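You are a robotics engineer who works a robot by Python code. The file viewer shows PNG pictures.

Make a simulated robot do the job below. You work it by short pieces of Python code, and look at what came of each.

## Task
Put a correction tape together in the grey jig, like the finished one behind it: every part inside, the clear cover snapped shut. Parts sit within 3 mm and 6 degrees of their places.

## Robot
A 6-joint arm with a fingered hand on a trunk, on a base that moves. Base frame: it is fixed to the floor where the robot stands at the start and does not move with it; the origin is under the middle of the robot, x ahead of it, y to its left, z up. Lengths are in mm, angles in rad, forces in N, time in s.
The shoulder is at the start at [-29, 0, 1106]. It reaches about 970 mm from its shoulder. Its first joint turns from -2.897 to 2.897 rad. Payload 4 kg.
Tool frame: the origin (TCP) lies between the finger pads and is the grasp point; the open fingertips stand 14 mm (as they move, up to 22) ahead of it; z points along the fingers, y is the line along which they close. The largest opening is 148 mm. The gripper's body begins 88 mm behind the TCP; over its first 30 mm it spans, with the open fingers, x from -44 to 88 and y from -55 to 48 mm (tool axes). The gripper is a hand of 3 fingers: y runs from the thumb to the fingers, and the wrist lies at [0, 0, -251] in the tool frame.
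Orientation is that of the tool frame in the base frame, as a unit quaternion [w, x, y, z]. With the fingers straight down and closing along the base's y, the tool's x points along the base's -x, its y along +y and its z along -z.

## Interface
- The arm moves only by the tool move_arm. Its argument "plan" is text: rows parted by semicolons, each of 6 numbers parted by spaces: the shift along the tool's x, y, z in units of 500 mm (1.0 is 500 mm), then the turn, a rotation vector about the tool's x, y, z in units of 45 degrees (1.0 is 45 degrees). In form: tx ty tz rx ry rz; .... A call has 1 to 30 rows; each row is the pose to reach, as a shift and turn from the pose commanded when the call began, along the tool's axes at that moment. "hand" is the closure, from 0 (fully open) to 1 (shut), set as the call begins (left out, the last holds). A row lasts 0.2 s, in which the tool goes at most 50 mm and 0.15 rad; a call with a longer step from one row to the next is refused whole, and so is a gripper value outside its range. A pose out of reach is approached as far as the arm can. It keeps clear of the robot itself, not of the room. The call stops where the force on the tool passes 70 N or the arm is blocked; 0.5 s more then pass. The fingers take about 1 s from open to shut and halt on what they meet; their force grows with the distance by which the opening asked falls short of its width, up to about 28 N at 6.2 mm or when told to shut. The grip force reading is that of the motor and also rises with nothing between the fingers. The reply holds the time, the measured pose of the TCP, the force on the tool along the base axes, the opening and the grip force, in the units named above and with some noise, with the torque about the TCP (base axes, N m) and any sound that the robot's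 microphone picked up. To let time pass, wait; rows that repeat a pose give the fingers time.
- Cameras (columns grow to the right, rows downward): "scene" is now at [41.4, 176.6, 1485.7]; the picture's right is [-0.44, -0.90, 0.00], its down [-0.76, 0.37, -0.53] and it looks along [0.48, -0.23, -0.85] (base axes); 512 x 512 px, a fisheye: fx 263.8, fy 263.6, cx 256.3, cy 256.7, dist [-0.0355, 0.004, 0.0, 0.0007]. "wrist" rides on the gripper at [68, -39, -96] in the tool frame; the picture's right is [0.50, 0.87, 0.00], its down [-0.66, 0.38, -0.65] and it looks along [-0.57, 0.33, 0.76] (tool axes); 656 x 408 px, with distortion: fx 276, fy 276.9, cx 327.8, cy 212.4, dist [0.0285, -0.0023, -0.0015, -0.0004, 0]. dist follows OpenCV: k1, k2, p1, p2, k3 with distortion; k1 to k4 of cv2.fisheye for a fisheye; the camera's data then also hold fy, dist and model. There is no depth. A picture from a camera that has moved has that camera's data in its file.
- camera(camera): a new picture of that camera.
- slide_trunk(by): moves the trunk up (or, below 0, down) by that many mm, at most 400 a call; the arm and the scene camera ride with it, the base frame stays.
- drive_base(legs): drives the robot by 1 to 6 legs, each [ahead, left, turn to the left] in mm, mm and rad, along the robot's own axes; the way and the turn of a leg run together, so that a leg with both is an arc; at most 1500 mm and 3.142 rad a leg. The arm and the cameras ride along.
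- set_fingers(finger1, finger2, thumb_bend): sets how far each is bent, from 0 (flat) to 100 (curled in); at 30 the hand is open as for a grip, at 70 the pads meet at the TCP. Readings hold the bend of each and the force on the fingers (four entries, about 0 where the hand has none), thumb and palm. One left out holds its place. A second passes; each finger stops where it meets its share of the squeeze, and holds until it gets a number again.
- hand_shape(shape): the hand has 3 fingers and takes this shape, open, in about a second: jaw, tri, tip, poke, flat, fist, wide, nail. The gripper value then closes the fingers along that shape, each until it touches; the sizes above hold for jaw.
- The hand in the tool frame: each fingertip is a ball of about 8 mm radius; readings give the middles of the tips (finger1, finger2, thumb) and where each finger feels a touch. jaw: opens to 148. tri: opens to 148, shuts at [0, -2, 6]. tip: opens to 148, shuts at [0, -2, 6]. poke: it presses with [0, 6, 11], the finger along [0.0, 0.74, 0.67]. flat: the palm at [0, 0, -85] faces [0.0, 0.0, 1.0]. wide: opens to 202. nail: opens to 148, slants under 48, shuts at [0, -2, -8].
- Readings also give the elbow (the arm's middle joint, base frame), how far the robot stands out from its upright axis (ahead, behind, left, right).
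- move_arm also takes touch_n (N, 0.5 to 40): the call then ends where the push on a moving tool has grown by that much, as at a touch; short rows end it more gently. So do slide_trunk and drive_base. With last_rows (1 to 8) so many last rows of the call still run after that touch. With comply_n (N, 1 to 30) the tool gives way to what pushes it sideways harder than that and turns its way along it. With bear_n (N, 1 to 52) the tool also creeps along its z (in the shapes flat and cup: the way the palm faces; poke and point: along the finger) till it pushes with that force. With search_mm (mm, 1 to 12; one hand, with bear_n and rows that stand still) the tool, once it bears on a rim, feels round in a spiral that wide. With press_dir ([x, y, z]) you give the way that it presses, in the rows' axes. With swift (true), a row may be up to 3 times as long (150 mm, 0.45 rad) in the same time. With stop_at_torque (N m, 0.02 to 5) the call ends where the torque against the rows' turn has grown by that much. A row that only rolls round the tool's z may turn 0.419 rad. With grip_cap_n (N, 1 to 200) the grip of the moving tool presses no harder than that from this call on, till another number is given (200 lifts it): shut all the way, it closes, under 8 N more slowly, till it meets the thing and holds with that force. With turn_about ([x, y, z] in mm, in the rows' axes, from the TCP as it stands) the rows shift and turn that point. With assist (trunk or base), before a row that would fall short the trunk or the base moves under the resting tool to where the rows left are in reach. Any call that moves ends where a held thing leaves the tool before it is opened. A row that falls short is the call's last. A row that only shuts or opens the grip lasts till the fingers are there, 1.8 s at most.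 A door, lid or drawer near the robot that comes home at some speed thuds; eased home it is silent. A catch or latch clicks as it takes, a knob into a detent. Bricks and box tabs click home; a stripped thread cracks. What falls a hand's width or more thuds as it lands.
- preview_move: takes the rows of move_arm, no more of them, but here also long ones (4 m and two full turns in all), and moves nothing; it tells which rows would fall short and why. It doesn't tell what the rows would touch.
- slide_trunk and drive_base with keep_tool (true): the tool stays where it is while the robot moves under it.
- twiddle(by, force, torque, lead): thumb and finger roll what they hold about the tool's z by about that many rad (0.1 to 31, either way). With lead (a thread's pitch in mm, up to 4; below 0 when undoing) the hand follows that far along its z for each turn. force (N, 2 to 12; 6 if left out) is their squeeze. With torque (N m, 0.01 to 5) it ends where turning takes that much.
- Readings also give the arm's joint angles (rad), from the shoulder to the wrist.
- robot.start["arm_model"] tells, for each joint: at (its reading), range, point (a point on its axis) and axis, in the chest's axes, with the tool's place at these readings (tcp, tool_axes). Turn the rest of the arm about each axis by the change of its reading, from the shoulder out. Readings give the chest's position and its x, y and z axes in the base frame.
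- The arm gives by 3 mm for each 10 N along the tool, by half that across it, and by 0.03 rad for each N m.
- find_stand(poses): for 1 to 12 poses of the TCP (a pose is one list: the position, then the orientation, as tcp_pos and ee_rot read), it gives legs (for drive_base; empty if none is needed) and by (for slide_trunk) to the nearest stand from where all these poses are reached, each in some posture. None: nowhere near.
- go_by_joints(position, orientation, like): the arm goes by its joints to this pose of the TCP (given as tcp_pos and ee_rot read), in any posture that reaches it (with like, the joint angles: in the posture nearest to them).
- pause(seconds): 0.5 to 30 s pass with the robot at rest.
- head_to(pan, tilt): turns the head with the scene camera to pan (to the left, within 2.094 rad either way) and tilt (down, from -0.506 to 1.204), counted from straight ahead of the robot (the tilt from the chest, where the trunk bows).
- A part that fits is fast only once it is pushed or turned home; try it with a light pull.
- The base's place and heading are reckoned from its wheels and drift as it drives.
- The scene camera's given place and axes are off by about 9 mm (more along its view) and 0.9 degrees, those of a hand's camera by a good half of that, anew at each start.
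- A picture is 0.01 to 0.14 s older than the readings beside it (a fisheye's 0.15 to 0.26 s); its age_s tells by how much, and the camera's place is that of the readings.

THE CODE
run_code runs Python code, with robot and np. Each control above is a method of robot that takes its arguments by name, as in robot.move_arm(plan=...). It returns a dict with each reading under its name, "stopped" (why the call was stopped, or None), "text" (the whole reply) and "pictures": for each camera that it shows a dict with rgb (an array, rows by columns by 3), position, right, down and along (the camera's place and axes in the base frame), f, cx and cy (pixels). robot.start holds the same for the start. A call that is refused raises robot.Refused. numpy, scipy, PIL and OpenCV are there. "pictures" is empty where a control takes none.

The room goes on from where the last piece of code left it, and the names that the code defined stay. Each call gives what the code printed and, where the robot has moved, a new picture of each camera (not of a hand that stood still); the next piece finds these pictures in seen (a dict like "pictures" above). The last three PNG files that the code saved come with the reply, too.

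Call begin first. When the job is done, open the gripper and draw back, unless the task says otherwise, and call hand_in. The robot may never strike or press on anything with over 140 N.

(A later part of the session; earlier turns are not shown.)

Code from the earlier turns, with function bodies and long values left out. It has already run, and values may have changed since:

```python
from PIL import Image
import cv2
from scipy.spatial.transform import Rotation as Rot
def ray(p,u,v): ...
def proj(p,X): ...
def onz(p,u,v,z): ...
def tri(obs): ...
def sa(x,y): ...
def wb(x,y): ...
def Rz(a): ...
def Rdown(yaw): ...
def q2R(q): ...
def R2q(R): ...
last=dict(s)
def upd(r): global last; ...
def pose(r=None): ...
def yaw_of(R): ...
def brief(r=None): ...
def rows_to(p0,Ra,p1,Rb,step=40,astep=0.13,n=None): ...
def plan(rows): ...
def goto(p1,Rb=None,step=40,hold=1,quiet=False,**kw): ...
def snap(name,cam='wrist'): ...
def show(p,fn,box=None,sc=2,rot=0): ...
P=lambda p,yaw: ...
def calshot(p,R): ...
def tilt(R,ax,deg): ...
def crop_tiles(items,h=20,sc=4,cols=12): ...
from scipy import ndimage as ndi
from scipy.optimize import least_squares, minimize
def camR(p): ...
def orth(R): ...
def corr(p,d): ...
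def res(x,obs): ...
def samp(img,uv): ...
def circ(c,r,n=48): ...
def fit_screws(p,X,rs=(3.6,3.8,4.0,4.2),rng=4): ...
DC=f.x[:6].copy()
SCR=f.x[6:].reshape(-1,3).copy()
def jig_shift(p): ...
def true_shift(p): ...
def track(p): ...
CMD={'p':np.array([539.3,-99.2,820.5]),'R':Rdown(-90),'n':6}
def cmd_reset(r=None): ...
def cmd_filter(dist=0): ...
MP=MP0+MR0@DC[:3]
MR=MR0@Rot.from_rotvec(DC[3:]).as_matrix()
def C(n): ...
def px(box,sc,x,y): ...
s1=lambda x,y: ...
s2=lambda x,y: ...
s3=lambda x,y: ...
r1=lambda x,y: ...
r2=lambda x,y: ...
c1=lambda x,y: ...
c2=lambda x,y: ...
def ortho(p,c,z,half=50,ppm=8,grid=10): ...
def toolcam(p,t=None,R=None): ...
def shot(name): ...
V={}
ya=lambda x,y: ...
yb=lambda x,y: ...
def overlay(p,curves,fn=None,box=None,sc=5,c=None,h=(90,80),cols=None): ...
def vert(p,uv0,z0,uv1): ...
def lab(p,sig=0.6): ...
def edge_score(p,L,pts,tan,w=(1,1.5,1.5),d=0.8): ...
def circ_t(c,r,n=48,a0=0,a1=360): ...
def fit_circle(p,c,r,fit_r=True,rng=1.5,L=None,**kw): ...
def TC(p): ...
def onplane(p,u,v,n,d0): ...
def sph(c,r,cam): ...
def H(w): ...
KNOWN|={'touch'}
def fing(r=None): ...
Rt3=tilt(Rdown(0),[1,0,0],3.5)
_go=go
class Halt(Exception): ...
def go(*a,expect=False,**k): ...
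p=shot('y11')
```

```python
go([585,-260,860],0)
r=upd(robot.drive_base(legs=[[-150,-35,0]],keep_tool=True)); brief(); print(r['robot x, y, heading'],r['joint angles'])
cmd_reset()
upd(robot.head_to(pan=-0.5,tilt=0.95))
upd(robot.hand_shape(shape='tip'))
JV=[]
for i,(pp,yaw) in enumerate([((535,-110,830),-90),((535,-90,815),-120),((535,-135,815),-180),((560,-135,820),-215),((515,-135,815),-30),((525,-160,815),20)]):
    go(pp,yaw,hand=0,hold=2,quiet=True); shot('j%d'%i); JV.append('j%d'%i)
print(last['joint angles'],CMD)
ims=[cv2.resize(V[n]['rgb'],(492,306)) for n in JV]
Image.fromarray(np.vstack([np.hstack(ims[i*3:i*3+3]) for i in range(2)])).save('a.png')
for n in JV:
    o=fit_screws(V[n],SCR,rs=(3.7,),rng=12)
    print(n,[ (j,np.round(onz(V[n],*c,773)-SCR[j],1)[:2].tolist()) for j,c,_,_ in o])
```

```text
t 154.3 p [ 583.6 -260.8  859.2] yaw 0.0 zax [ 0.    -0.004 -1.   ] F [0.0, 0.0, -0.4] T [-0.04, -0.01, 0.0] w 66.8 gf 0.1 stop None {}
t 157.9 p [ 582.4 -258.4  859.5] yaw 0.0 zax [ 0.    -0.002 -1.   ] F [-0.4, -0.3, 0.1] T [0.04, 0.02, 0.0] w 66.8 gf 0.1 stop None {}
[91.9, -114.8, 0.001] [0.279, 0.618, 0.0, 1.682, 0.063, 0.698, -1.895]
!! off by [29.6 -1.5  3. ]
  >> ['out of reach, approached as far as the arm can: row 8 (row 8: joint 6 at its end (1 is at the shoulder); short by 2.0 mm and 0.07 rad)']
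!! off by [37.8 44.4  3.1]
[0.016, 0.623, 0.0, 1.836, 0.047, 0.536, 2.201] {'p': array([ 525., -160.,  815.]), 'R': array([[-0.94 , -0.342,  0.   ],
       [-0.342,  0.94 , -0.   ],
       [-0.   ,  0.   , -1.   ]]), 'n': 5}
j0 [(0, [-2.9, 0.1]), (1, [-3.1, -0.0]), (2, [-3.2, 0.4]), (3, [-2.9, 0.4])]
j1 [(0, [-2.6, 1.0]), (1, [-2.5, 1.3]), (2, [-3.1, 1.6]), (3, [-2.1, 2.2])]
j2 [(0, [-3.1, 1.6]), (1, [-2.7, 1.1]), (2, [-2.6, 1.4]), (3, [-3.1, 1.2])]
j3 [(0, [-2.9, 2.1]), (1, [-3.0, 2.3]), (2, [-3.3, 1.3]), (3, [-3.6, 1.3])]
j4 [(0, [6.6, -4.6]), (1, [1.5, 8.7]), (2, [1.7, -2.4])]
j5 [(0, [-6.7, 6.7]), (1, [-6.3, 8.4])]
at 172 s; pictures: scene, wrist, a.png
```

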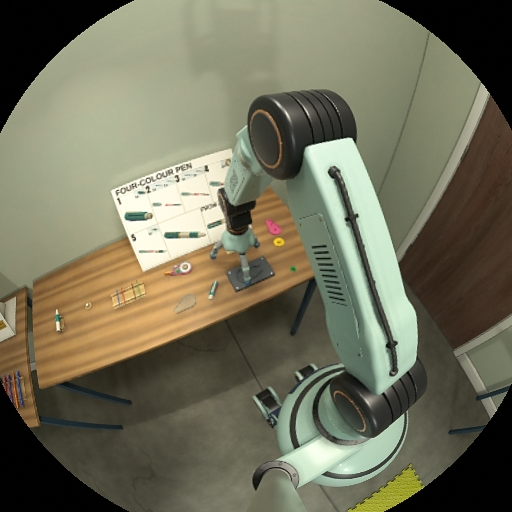

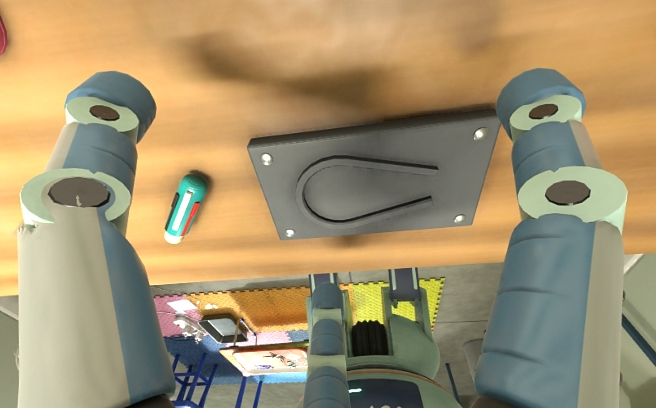

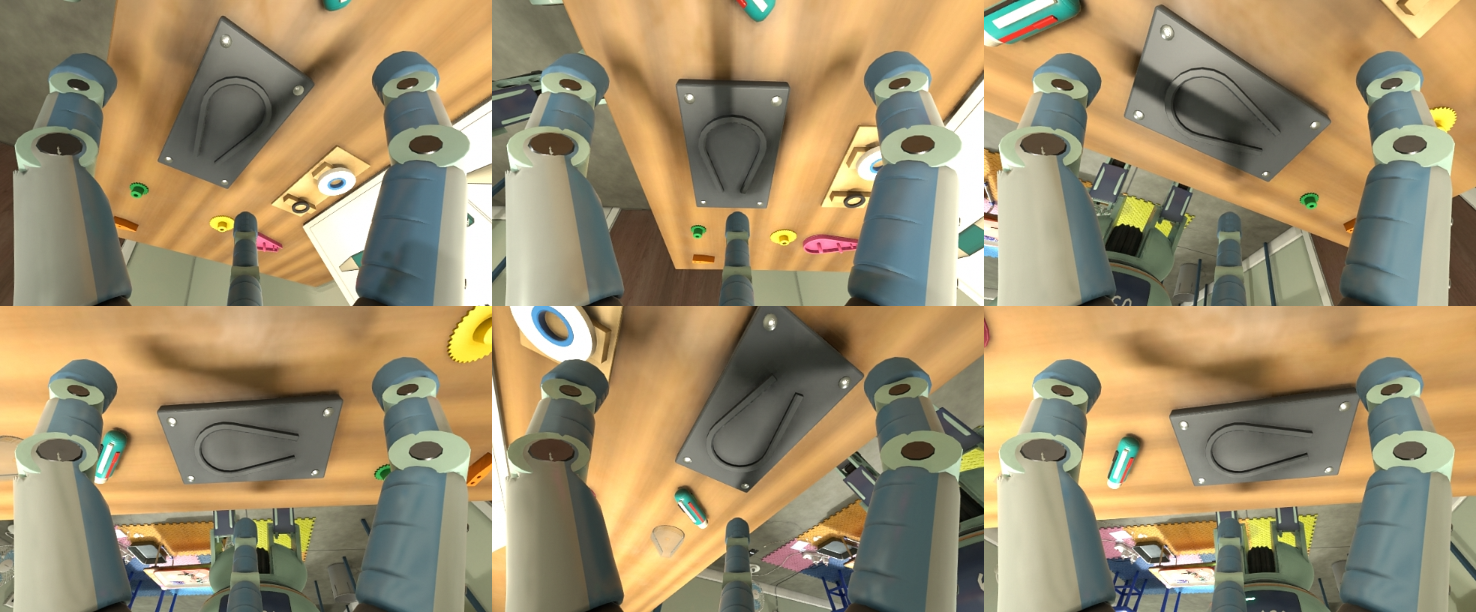

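```python
def uy(R): return (yaw_of(R)+290)%360-290
def go(p1=None,Rb=None,expect=False,**k):
    if Rb is not None:
        if np.isscalar(Rb): Rb=Rdown(Rb)
        a,b=uy(CMD['R']),uy(Rb)
        if abs(a-b)>150:
            pm=CMD['p'] if p1 is None else (CMD['p']+np.array(p1,float))/2
            k2=dict(k); k2['quiet']=True; go(pm,(a+b)/2,expect=expect,**k2)
    r=_go(p1,Rb,**k)
    if 'out of reach' in r['text']: cmd_reset(); raise Halt('reach')
    if r['stopped'] and (not expect or 'left the tool' in r['stopped']): raise Halt(r['stopped'])
    if np.linalg.norm(pose()[0]-CMD['p'])>6: cmd_reset(); raise Halt('off')
    return r
cmd_reset()
go([535,-135,830],-150,quiet=True)
for i,(pp,yaw) in enumerate([((535,-135,830),-75),((515,-135,815),-30),((525,-160,815),20)]):
    go(pp,yaw,hold=2,quiet=True); shot('j%d'%(i+4))
JV=['j%d'%i for i in range(7)]
SCRn=SCR+[-3,1.2,0]; ob=[]
for n in JV:
    o=fit_screws(V[n],SCRn,rs=(3.7,),rng=5); ob+=[(n,j,*c) for j,c,_,_ in o]
    print(n,[ (j,np.round(onz(V[n],*c,773)-SCRn[j],1)[:2].tolist()) for j,c,_,_ in o])
for j in range(4): print(tri([(V[n],u,v) for n,jj,u,v in ob if jj==j]))
```

```text
j0 [(0, [0.1, -1.1]), (1, [-0.1, -1.3]), (2, [-0.3, -0.9]), (3, [0.0, -0.7])]
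j1 [(0, [0.5, -0.2]), (1, [0.4, 0.0]), (2, [-0.0, 0.6]), (3, [0.9, 1.2])]
j2 [(0, [-0.1, 0.3]), (1, [0.4, -0.0]), (2, [0.4, 0.2]), (3, [-0.1, 0.0])]
j3 [(0, [0.1, 0.9]), (1, [0.2, 1.0]), (2, [-0.2, 0.2]), (3, [-0.2, 0.9])]
j4 [(0, [1.4, -1.2]), (2, [0.9, -1.6]), (3, [0.8, -1.8])]
j5 [(0, [1.3, -1.2]), (1, [1.4, -0.9]), (2, [0.9, -1.3]), (3, [1.2, -1.3])]
j6 [(0, [1.3, -0.8]), (1, [1.0, -0.7]), (2, [1.1, -1.1]), (3, [1.2, -1.2])]
(array([563.066, -78.897, 773.635]), [0.8, 0.6, 0.9, 1.1, 0.7, 0.8, 0.8])
(array([501.384, -77.2  , 773.377]), [1.1, 0.6, 0.3, 1.1, 0.9, 0.6])
(array([ 559.791, -198.06 ,  773.182]), [0.6, 0.8, 0.7, 0.9, 0.8, 0.6, 0.9])
(array([ 498.304, -196.053,  773.381]), [0.5, 1.2, 0.7, 1.4, 1.0, 0.9, 1.2])
at 181 s; pictures: scene, wrist
```

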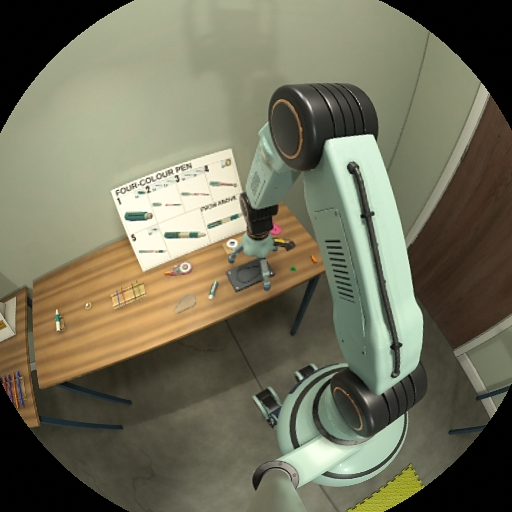

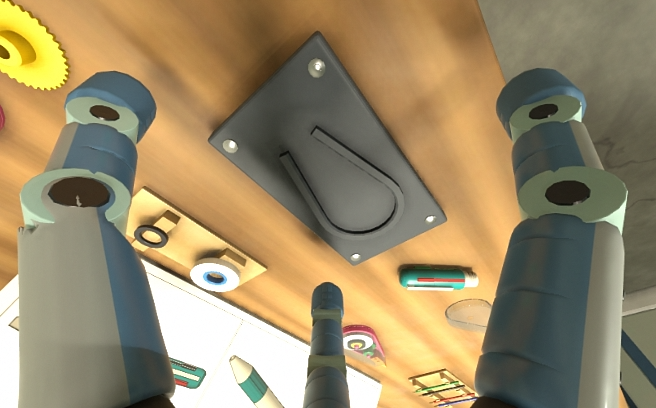

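```python
A=np.array([[563.066,-78.897],[501.384,-77.2],[559.791,-198.06],[498.304,-196.053]])
Jc=A.mean(0); ey=(A[0]+A[1]-A[2]-A[3]); JTH=np.degrees(np.arctan2(-ey[0],ey[1])); print(Jc,JTH,np.linalg.norm(ey)/2,np.linalg.norm(A[0]+A[2]-A[1]-A[3])/2)
JA,JB=61.65/2,119.1/2
SCR=np.array([np.r_[Jc,773.2]+Rz(JTH)@[a*JA,b*JB,0] for a,b in [(1,1),(-1,1),(1,-1),(-1,-1)]])
def locjig(p,verbose=True,rng=5,skip=()):
    o=[x for x in fit_screws(p,SCR,rs=(3.7,),rng=rng) if x[0] not in skip]
    def mk(x):
        q=dict(p); q['position']=p['position']+x[:3]; q['right'],q['down'],q['along']=(Rot.from_rotvec(x[3:]).as_matrix()@camR(p)).T; return q
    def r_(x):
        q=mk(x); e=np.concatenate([(proj(q,SCR[j])[0]-c)/0.35 for j,c,_,_ in o])
        return np.r_[e/np.sqrt(1+(e/2)**2)**.9,x[:3]/[1.2,1.2,.7],x[3:]/.002]
    s_=least_squares(r_,np.zeros(6),x_scale=[1,1,1,.005,.005,.005]); q=mk(s_.x); q['dx']=s_.x
    if verbose: print('  jig fix',np.round(s_.x[:3],2),np.round(s_.x[3:],4),[(j,np.round(proj(q,SCR[j])[0]-c,1).tolist()) for j,c,_,_ in o])
    return q
VJ={n:locjig(V[n]) for n in JV}
Image.fromarray(np.vstack([np.hstack([ortho(VJ[n],Jc,776,half=50,ppm=7) for n in nn]) for nn in (['j0','j2'],['j5','j6'])])).save('a.png')
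```

```text
[ 530.636 -137.553] -1.5294273996924965 119.05041188609974 61.61234084377901
  jig fix [0.42 0.7  0.19] [-0. -0. -0.] [(0, [-0.2, 0.0]), (1, [0.8, -0.1]), (2, [0.2, 0.0]), (3, [-0.2, 0.1])]
  jig fix [ 0.22 -0.18  0.29] [-0.001  0.     0.   ] [(0, [-0.2, -0.2]), (1, [0.3, 0.0]), (2, [0.1, 0.0]), (3, [-0.6, 0.6])]
  jig fix [ 0.31 -0.42  0.16] [-0.    -0.    -0.001] [(0, [1.3, -0.1]), (1, [-0.2, 0.0]), (2, [-0.2, 0.6]), (3, [0.3, -0.2])]
  jig fix [ 0.32 -1.13 -0.09] [-0.001  0.     0.001] [(0, [-0.0, -0.1]), (1, [0.1, 0.1]), (2, [-1.0, 0.1]), (3, [0.3, -0.0])]
  jig fix [-0.31  0.59 -0.49] [0.    0.    0.001] [(0, [-0.1, -0.1]), (2, [0.1, 0.0]), (3, [0.1, -0.0])]
  jig fix [-0.51  0.65 -0.13] [ 0. -0.  0.] [(0, [0.0, 0.0]), (1, [-0.1, -0.0]), (2, [0.1, 0.2]), (3, [0.0, -0.2])]
  jig fix [-0.53  0.88 -0.33] [-0.     0.    -0.001] [(0, [0.0, -0.1]), (1, [-0.4, 0.1]), (2, [0.0, 0.1]), (3, [0.2, -0.1])]
at 181 s; pictures: a.png
```

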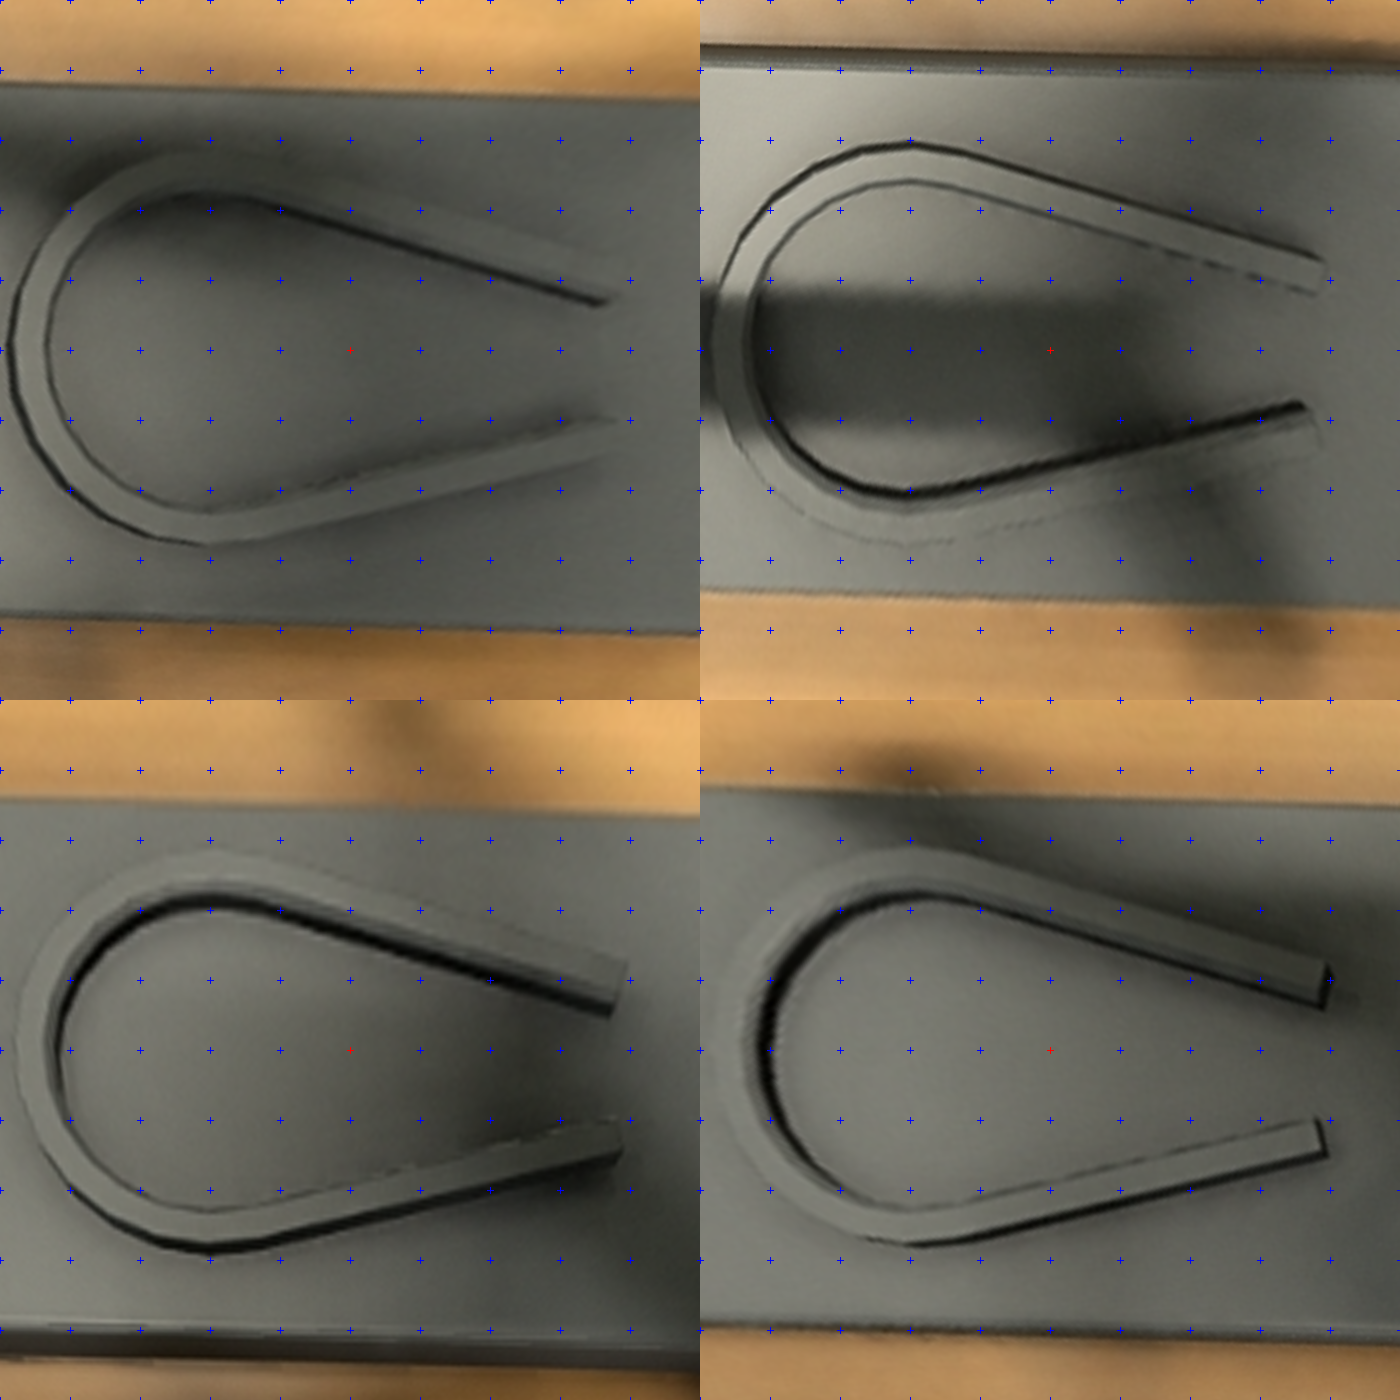

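```python
go([600,-260,840],0,hand=0.45,quiet=True)
for i,(pp,yaw) in enumerate([((660,-305,803),20),((665,-305,803),-50),((660,-305,803),-110)]):
    go(pp,yaw,hold=2,hand=0.45); shot('s%d'%i)
Image.fromarray(np.hstack([overlay(V['s%d'%i],[],c=[672,-304,767],h=(60,80),sc=5) for i in range(3)])).save('a.png')
for i in range(3): print(proj(V['s%d'%i],[672,-304,767]))
```

```text
t 183.9 p [ 659.9 -304.8  803.9] yaw 20.1 zax [ 0.002  0.    -1.   ] F [-0.2, -0.5, 0.5] T [0.01, -0.02, 0.01] w 81.0 gf 0.1 stop None {}
t 186.3 p [ 665.7 -305.   803.4] yaw -49.9 zax [ 0.001 -0.003 -1.   ] F [0.7, 0.1, -0.6] T [-0.04, 0.01, -0.01] w 81.0 gf 0.0 stop None {}
t 188.7 p [ 659.8 -304.6  803.1] yaw -110.4 zax [ 0.  0. -1.] F [0.1, 0.1, 0.0] T [-0.01, 0.0, -0.02] w 81.0 gf 0.0 stop None {}
[[311.306 174.29 ]]
[[333.1   170.248]]
[[349.715 161.201]]
at 189 s; pictures: scene, wrist, a.png
```

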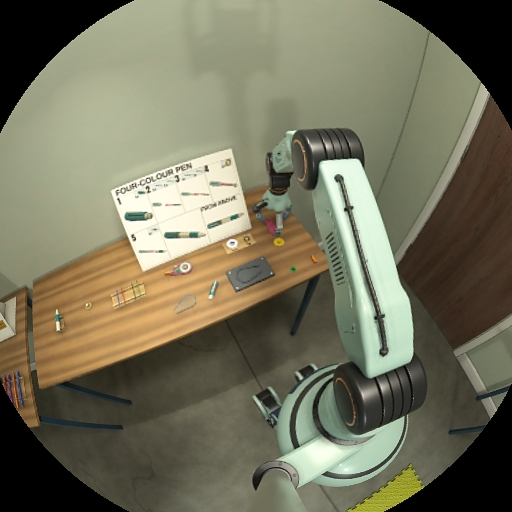

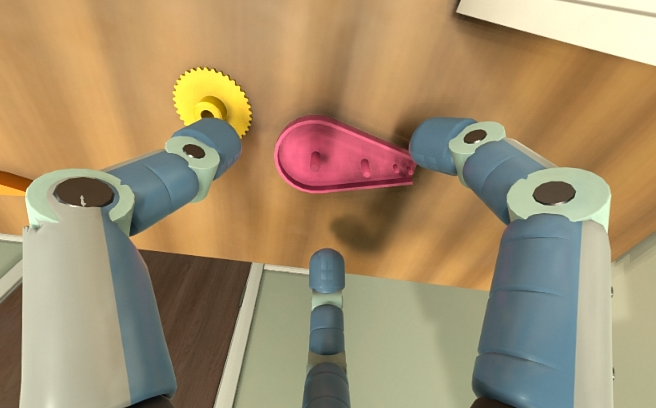

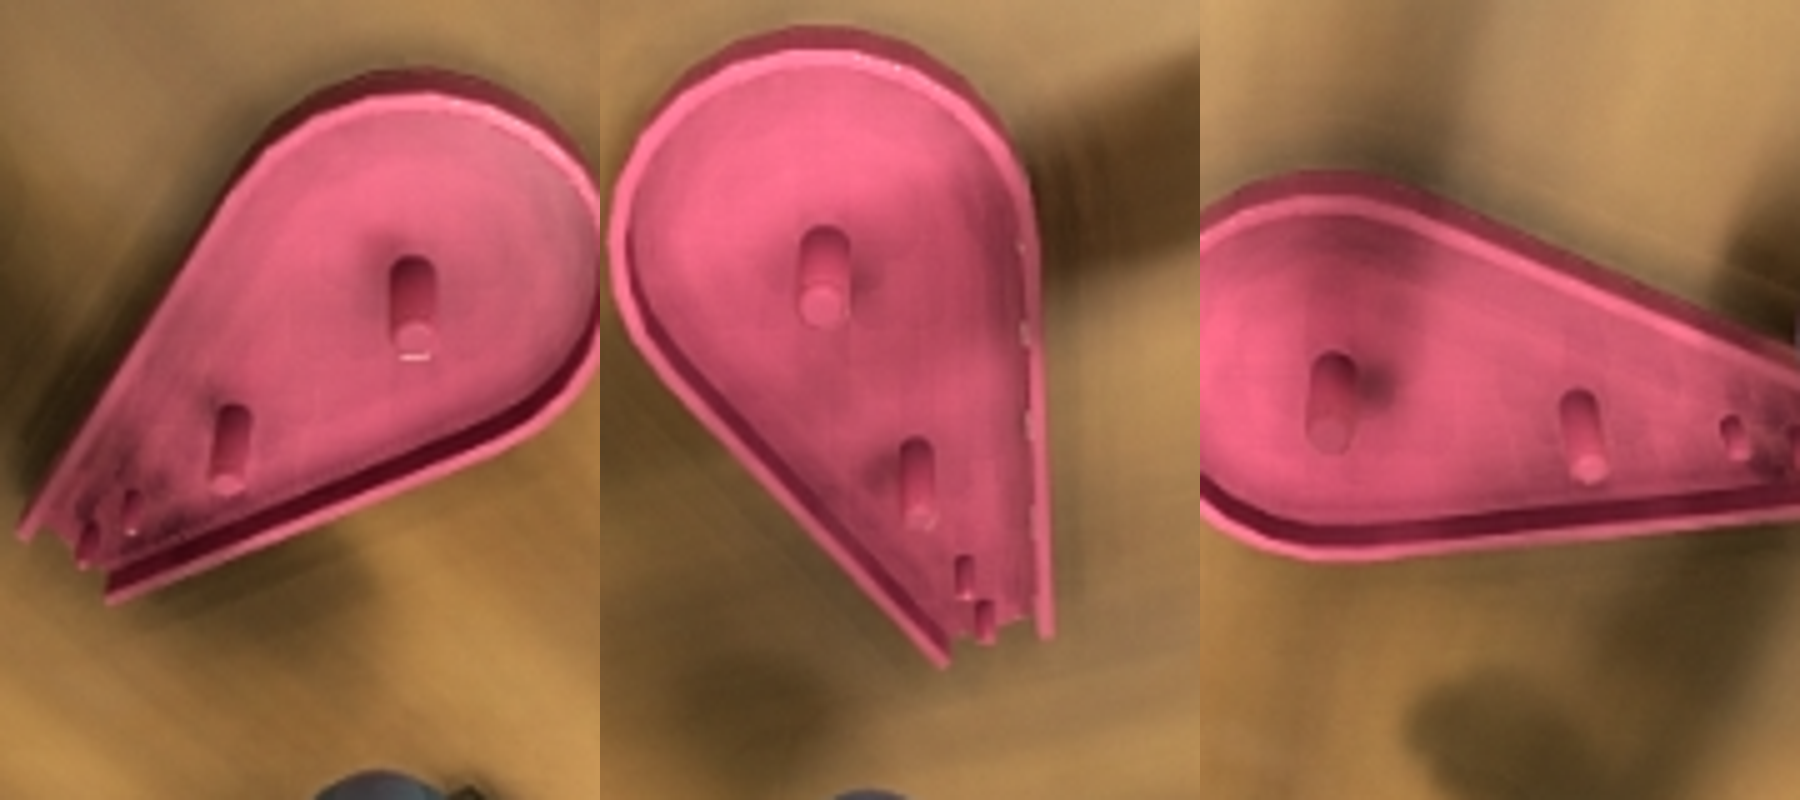

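```python
def outline(R,al,L,z,n=26,ns=22):
    a=np.radians(al); t=np.linspace(np.pi/2-a,3*np.pi/2+a,n)
    P_=np.c_[R*np.cos(t),R*np.sin(t),0*t+z]; T=np.c_[-np.sin(t),np.cos(t),0*t]
    xs=np.linspace(R*np.sin(a),L,ns)[1:]; w=(R-xs*np.sin(a))/np.cos(a)
    P1=np.c_[xs,w,0*xs+z]; T1=np.tile([-np.cos(a),np.sin(a),0],(len(xs),1))
    P2=np.c_[xs,-w,0*xs+z]; T2=np.tile([np.cos(a),np.sin(a),0],(len(xs),1))
    return np.vstack([P_,P1,P2]),np.vstack([T,T1,T2])
def xf(P_,o,R): return np.array(o)+P_@R.T
def facing(p,P_,T):
    N=np.cross(T,[0,0,1.]); return np.einsum('ij,ij->i',N,p['position']-P_)>0
def pin_sides(p,c,r,z0,z1,n=6,ax=np.array([0,0,1.])):
    d=np.array(c)-p['position']; s_=np.cross(d,ax); s_/=np.linalg.norm(s_); zs=np.linspace(z0,z1,n)
    P_=np.vstack([np.array(c)+sg*r*s_+np.outer(zs,ax) for sg in(1,-1)]); return P_,np.tile(ax,(2*n,1))
B=[(251,94),(273,90),(289,81)]
pts={'bb':[(414,277),(225,248),(133,372)],'bt':[(415,339),(222,305),(129,435)],'sb':[(233,420),(317,453),(378,406)],'st':[(228,483),(321,516),(389,469)]}
for k,v in pts.items(): print(k,tri([(V['s%d'%i],*px(B[i],5,*v[i])) for i in range(3)]))
Ls=[lab(V['s%d'%i]) for i in range(3)]
def sh_score(x,show=False):
    th,z0,Ro,al,Hh=x[:5]; tot=0; cs=[]
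    for i in range(3):
        p=V['s%d'%i]; o=[x[5+2*i],x[6+2*i],760.3]; R=Rz(th)
        P_,T=outline(Ro,al,57,Hh); P_,T=xf(P_,o,R),T@R.T
        Pb,Tb=outline(Ro,al,57,0); Pb,Tb=xf(Pb,o,R),Tb@R.T; m=facing(p,Pb,Tb)
        Pa=np.vstack([P_,Pb[m]]); Ta=np.vstack([T,Tb[m]]); tot+=edge_score(p,Ls[i],Pa,Ta); cs.append(Pa)
    return cs if show else -tot
x0=np.array([2.,760.3,22,14.4,7.5]+[655.5,-304.5]*3)
best=None
for th in (-1,1,3):
    x=x0.copy(); x[0]=th
    for rep in range(2):
        o=minimize(sh_score,x,method='Powell',bounds=[(a-b,a+b) for a,b in zip(x,[2,.01,1,1.5,1.5]+[2.5]*6)]); x=o.x
    print(o.fun,x)
    if best is None or o.fun<best.fun: best=o
cs=sh_score(best.x,True)
Image.fromarray(np.hstack([overlay(V['s%d'%i],[cs[i]],c=[672,-304,767],h=(70,80),sc=4) for i in range(3)])).save('a.png')
```

```text
bb (array([ 653.485, -306.194,  762.5  ]), [0.4, 0.2, 0.6])
bt (array([ 653.455, -306.199,  775.349]), [0.6, 0.1, 0.5])
sb (array([ 681.526, -305.626,  762.637]), [0.5, 0.1, 0.5])
st (array([ 681.196, -305.488,  775.489]), [0.3, 0.2, 0.3])
-16.84844629342736 [  -0.411  760.32    21.702   15.828    4.5    655.918 -304.9    653.906 -305.944  653.187 -306.257]
-17.545239160348924 [   1.375  760.32    21.759   14.496    5.096  655.976 -305.319  653.86  -305.894  653.015 -306.102]
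-17.930898543943997 [   1.222  760.32    22.296   14.891    6.227  654.298 -305.837  654.156 -306.424  654.765 -306.505]
at 189 s; pictures: a.png
```

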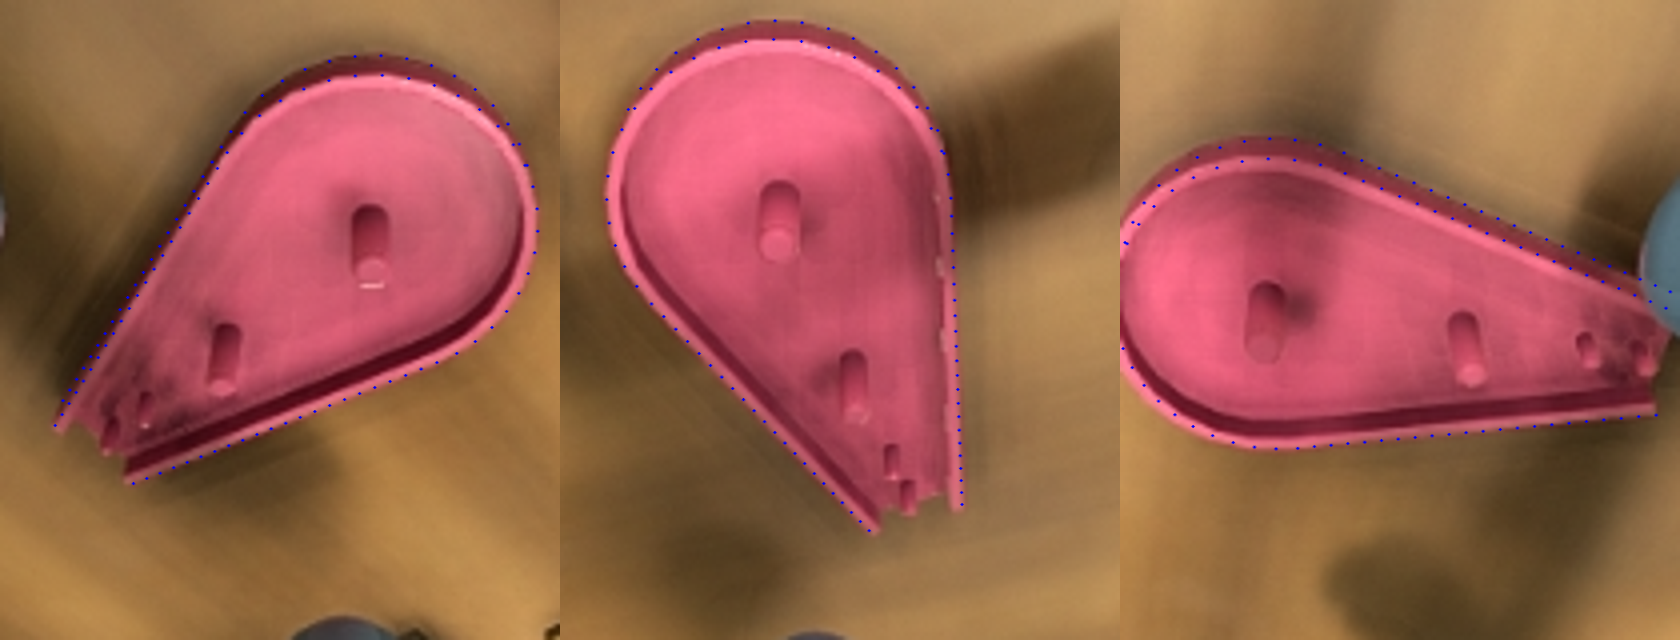

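```python
ZT=760.9
SH=dict(R=22.1,al=14.8,H=6.2,L=57.5)
def shell_curves(p,o,R,pins=True):
    P_,T=outline(SH['R'],SH['al'],SH['L'],SH['H']); P_,T=xf(P_,o,R),T@R.T
    Pb,Tb=outline(SH['R'],SH['al'],SH['L'],0); Pb,Tb=xf(Pb,o,R),Tb@R.T; m=facing(p,Pb,Tb)
    return np.vstack([P_,Pb[m]]),np.vstack([T,Tb[m]])
def pin_curves(o,R): return [xf(circ([0,0,14.4],2.0,12),o,R),xf(circ([0,0,1.6],2.5,12),o,R),xf(circ([28,0,14.4],1.6,12),o,R),xf(circ([28,0,1.6],2,12),o,R)]
go([653.5,-306.2,800],-165,hand=H(11),hold=4)
p=shot('s3'); o=[653.5,-306.2,ZT]
overlay(p,[shell_curves(p,o,Rz(1.2))[0]]+pin_curves(o,Rz(1.2)),'a.png',c=[665,-306,767],h=(110,90),sc=5); fing()
```

```text
t 191.2 p [ 654.6 -306.6  799.8] yaw -165.2 zax [ 0.    -0.002 -1.   ] F [-0.4, -0.7, 0.2] T [-0.01, 0.01, -0.03] w 11.5 gf 0.1 stop None {}
a.png box (231, 60, 451, 240) sc 5
  tips [[11.6, 7.0, 5.9], [-11.9, 7.1, 5.7], [-0.3, -13.9, 5.8]] ff [0.1, 0.0, 0.1, 0.0, 0.0, 0.0] touch None w 11.5 gf 0.1
at 191 s; pictures: scene, wrist, a.png
```

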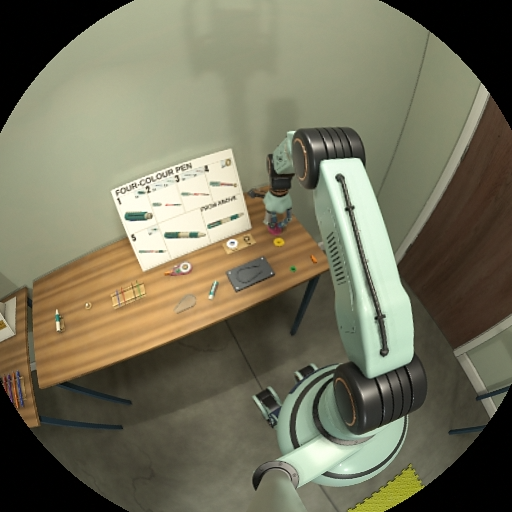

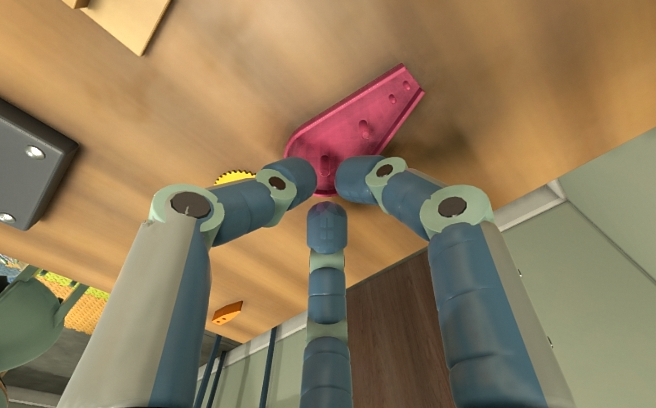

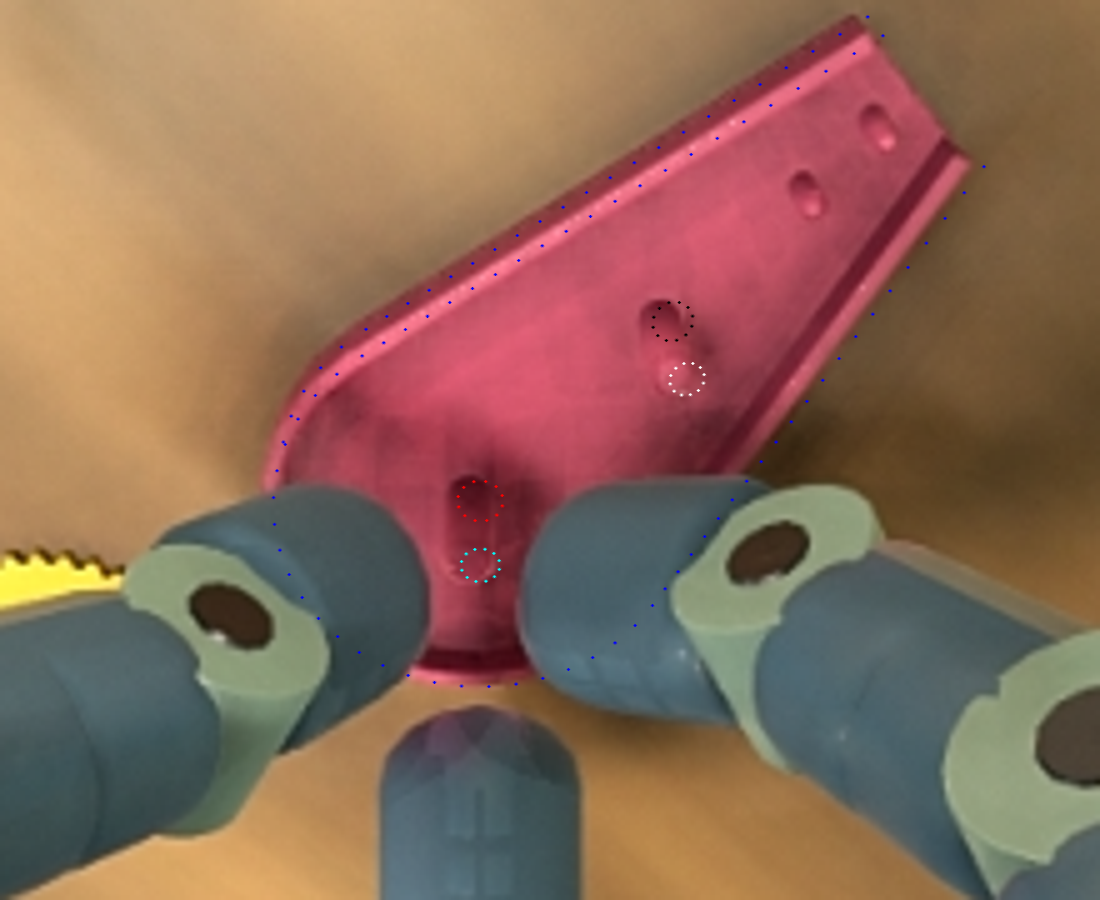

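```python
DC[0]+=0.6; MP=MP+0.6*MR[:,0]
def fmask(p):
    a=p['rgb'].astype(float); r_,g,b=a[...,0],a[...,1],a[...,2]
    m=((b>r_*1.08)&(g>r_*1.05)&(b<g*1.45))|((g>r_*1.03)&(g<r_*1.3)&(b>r_*.78)&(b<r_*1.1)&(g>b*1.08))
    m=ndi.binary_opening(m,iterations=2); m=ndi.binary_fill_holes(ndi.binary_closing(m,iterations=2))
    return ndi.binary_dilation(m,iterations=2)
def visible(p,P_,M):
    uv=proj(p,P_); ok=(uv[:,0]>2)&(uv[:,0]<653)&(uv[:,1]>2)&(uv[:,1]<405)
    return ok&(samp(M.astype(float),uv)<0.5)
def fit_pose(p,curves,o,th,rng=1.5,arng=2,fit_z=False,M=None,w=(1,1.5,1.5)):
    L=lab(p); M=fmask(p) if M is None else M; o=np.array(o,float); R=Rz(th)
    P_,T=curves(p,o,R); m=visible(p,P_,M); P0=(P_[m]-o)@R; T0=T[m]@R
    def sc(x):
        R=Rz(x[2]); return -edge_score(p,L,xf(P0,[x[0],x[1],o[2]+(x[3] if fit_z else 0)],R),T0@R.T,w=w)
    G=[(o[0]+a,o[1]+b,th+c) for a in np.arange(-rng,rng+.01,.5) for b in np.arange(-rng,rng+.01,.5) for c in np.arange(-arng,arng+.01,1.)]
    x0=np.array(min(G,key=lambda x:sc(np.r_[x,0])))
    if fit_z: x0=np.r_[x0,0]
    s_=minimize(sc,x0,method='Nelder-Mead',options=dict(initial_simplex=np.vstack([x0,x0+.3*np.eye(len(x0))]),xatol=.01,fatol=1e-4))
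    return np.array([s_.x[0],s_.x[1],o[2]+(s_.x[3] if fit_z else 0)]),s_.x[2],-s_.fun
p=shot('s4'); o,th,q=fit_pose(p,shell_curves,[653.5,-306.2,ZT],1.2); print(o,th,q)
go([o[0],o[1],786],step=5)
p=shot('s5'); o,th,q=fit_pose(p,shell_curves,o,th); print(o,th,q,CMD['p'])
go([o[0],o[1],777.3],touch_n=2,step=2); fing()
p=shot('s6'); o,th,q=fit_pose(p,shell_curves,o,th); print(o,th,q,CMD['p'])
overlay(p,[shell_curves(p,o,Rz(th))[0]]+pin_curves(o,Rz(th)),'a.png',c=[665,-306,767],h=(110,90),sc=5)
```

```text
[ 653.066 -305.473  760.9  ] 1.200162364212944 5.606830222872767
t 192.1 p [ 652.3 -306.   786.6] yaw -165.2 zax [ 0.    -0.002 -1.   ] F [-0.6, 1.0, 0.2] T [-0.04, 0.0, -0.04] w 11.1 gf 0.0 stop None {}
[ 653.784 -305.733  760.9  ] 0.9457843032822905 5.194317389937365 [ 652.99  -305.526  786.06 ]
t 193.9 p [ 652.9 -306.9  777.8] yaw -165.2 zax [ 0.    -0.002 -1.   ] F [0.3, 0.0, 0.6] T [0.01, 0.02, 0.02] w 11.1 gf 0.0 stop stopped in row 6: the force on the tool changed by as much as was asked; the commanded pose now lies on the row's line, as far along as the tool got {}
  >> ["stopped in row 6: the force on the tool changed by as much as was asked; the commanded pose now lies on the row's line, as far along as the tool got"]
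Traceback (most recent call last):
  File "code34", line 24, in <module>
    go([o[0],o[1],777.3],touch_n=2,step=2); fing()
    ~~^^^^^^^^^^^^^^^^^^^^^^^^^^^^^^^^^^^^
  File "code29", line 12, in go
    if r['stopped'] and (not expect or 'left the tool' in r['stopped']): raise Halt(r['stopped'])
                                                                         ^^^^^^^^^^^^^^^^^^^^^^^^
Halt: stopped in row 6: the force on the tool changed by as much as was asked; the commanded pose now lies on the row's line, as far along as the tool got
at 194 s; pictures: scene, wrist
```

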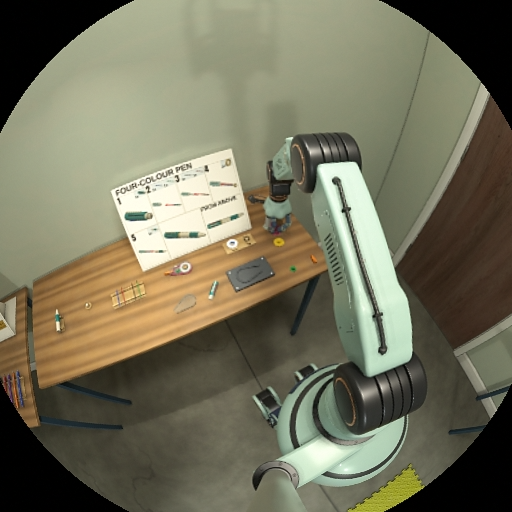

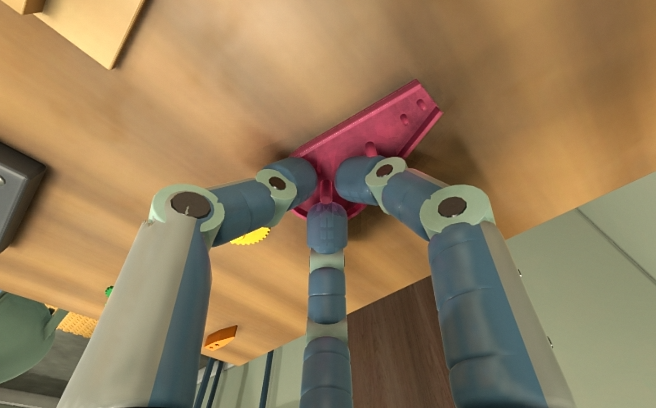

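```python
fing()
r=upd(robot.pause(seconds=1)); print(r.get('mean force'),r['ft_force']); fing()
p=shot('s6'); o,th,q=fit_pose(p,shell_curves,o,th); print(o,th,q,CMD['p'])
overlay(p,[shell_curves(p,o,Rz(th))[0]]+pin_curves(o,Rz(th)),'a.png',c=[665,-306,767],h=(110,90),sc=5)
```

```text
tips [[11.6, 7.0, 5.9], [-11.9, 7.1, 5.7], [-0.3, -13.9, 5.8]] ff [0.0, 0.1, 0.0, 0.1, 0.2, 0.0] touch None w 11.1 gf 0.0
[0.15, 0.05, 0.08] [-0.4, 0.2, 0.0]
  tips [[11.6, 7.0, 5.9], [-11.9, 7.1, 5.7], [-0.3, -13.9, 5.8]] ff [0.0, 0.0, 0.0, 0.1, 0.3, 0.0] touch None w 11.1 gf 0.0
[ 654.434 -306.417  760.9  ] 1.0545848106755482 5.171313561244062 [ 652.9 -306.9  777.8]
a.png box (233, 83, 453, 263) sc 5
at 195 s; pictures: scene, wrist, a.png
```

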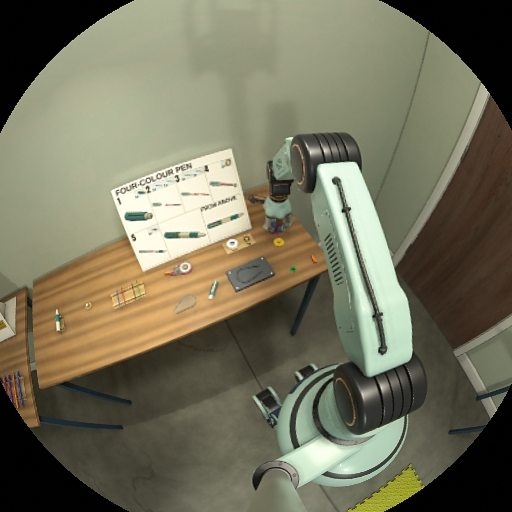

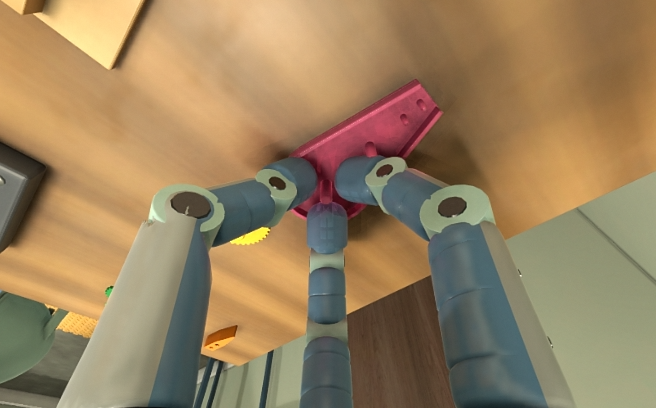

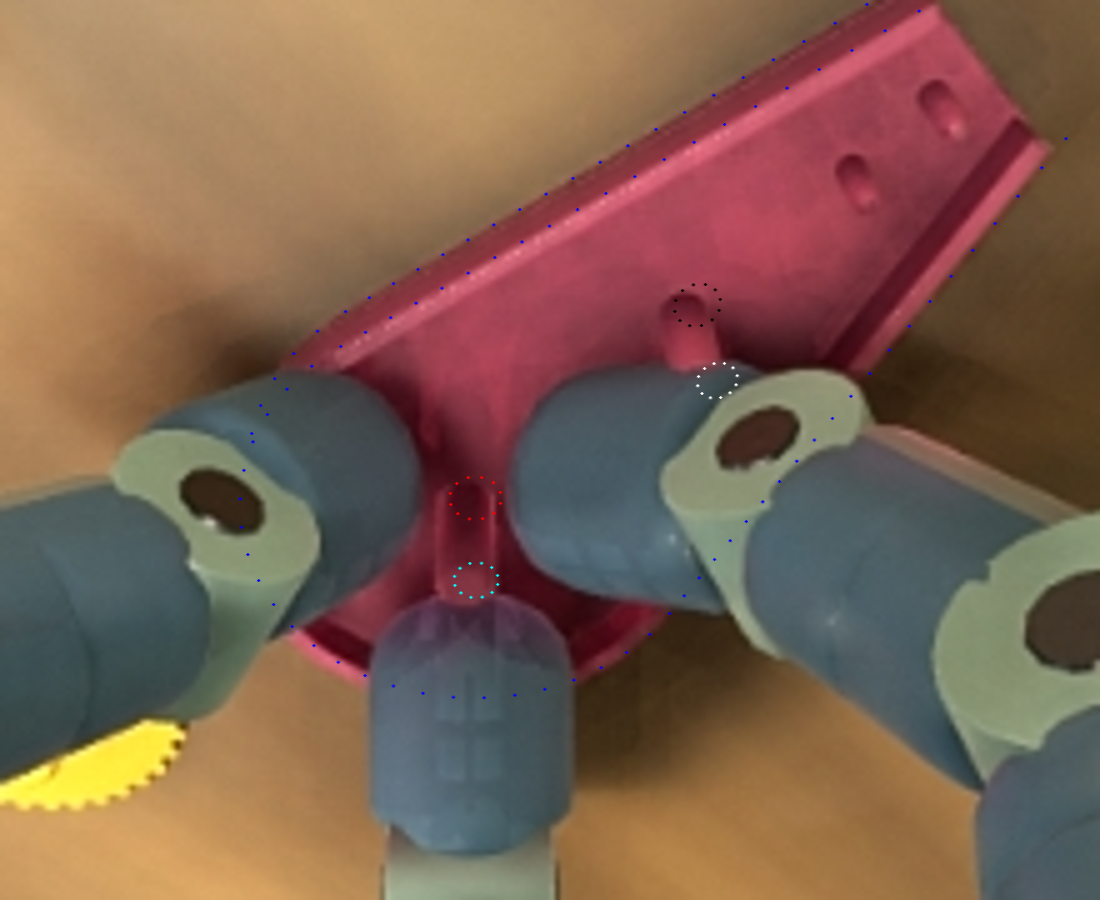

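```python
_sc=shell_curves
def shell_curves(p,o,R):
    P_,T=_sc(p,o,R); w=(SH['R']-SH['L']*np.sin(np.radians(SH['al'])))/np.cos(np.radians(SH['al']))
    E=np.c_[np.full(10,SH['L']),np.linspace(-w+1,w-1,10),np.zeros(10)]; E=xf(E,o,R); Te=np.tile(R[:,1],(10,1))
    if not facing(p,E,Te).all(): E=E+R[:,2]*1.6
    return np.vstack([P_,E]),np.vstack([T,Te])
go(hand=1.0,grip_cap_n=7,hold=7,filt=False); fing()
pa=shot('s7')
go(d=[0,0,4],step=2); fing()
pb=shot('s8')
upd(robot.pause(seconds=6)); fing()
pc=shot('s9')
Image.fromarray(np.hstack([overlay(p,[],box=(260,70,460,240),sc=3) for p in(pa,pb,pc)])).save('a.png')
Image.fromarray(np.clip(np.abs(pb['rgb'].astype(int)-pc['rgb'])*3,0,255).astype(np.uint8)[70:240,260:460]).resize((800,680)).save('b.png')
```

```text
t 196.9 p [ 653.  -307.   777.8] yaw -165.2 zax [ 0.    -0.002 -1.   ] F [-0.8, -0.1, -0.5] T [-0.01, 0.01, -0.01] w 2.7 gf 7.0 stop None {}
  tips [[8.3, 4.9, 5.2], [-6.8, 4.0, 6.4], [-0.5, -8.2, 5.8]] ff [5.9, 6.8, 0.1, 0.1, 6.2, 0.1] touch [[3.0, 1.6, 4.2], [-1.7, 2.1, 6.3], [-0.2, -3.4, 5.5]] w 2.7 gf 7.0
t 197.6 p [ 652.8 -307.3  779.8] yaw -165.2 zax [ 0.001 -0.004 -1.   ] F [-0.3, 0.0, -0.7] T [0.0, 0.03, 0.02] w 2.7 gf 7.2 stop None {}
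  tips [[8.3, 4.9, 5.2], [-6.8, 4.0, 6.4], [-0.5, -8.2, 5.8]] ff [6.0, 6.7, 0.0, 0.0, 6.2, 0.1] touch [[3.0, 1.7, 5.2], [-1.9, 2.2, 5.9], [0.3, -3.1, 6.4]] w 2.7 gf 7.2
  tips [[8.1, 4.3, 5.5], [-6.8, 4.0, 6.4], [-0.5, -8.2, 5.8]] ff [6.3, 6.0, 0.0, 0.1, 6.4, 0.0] touch [[2.4, 2.1, 6.4], [-1.9, 2.0, 6.0], [0.3, -2.4, 6.0]] w 2.3 gf 6.8
at 204 s; pictures: scene, wrist, a.png, b.png
```

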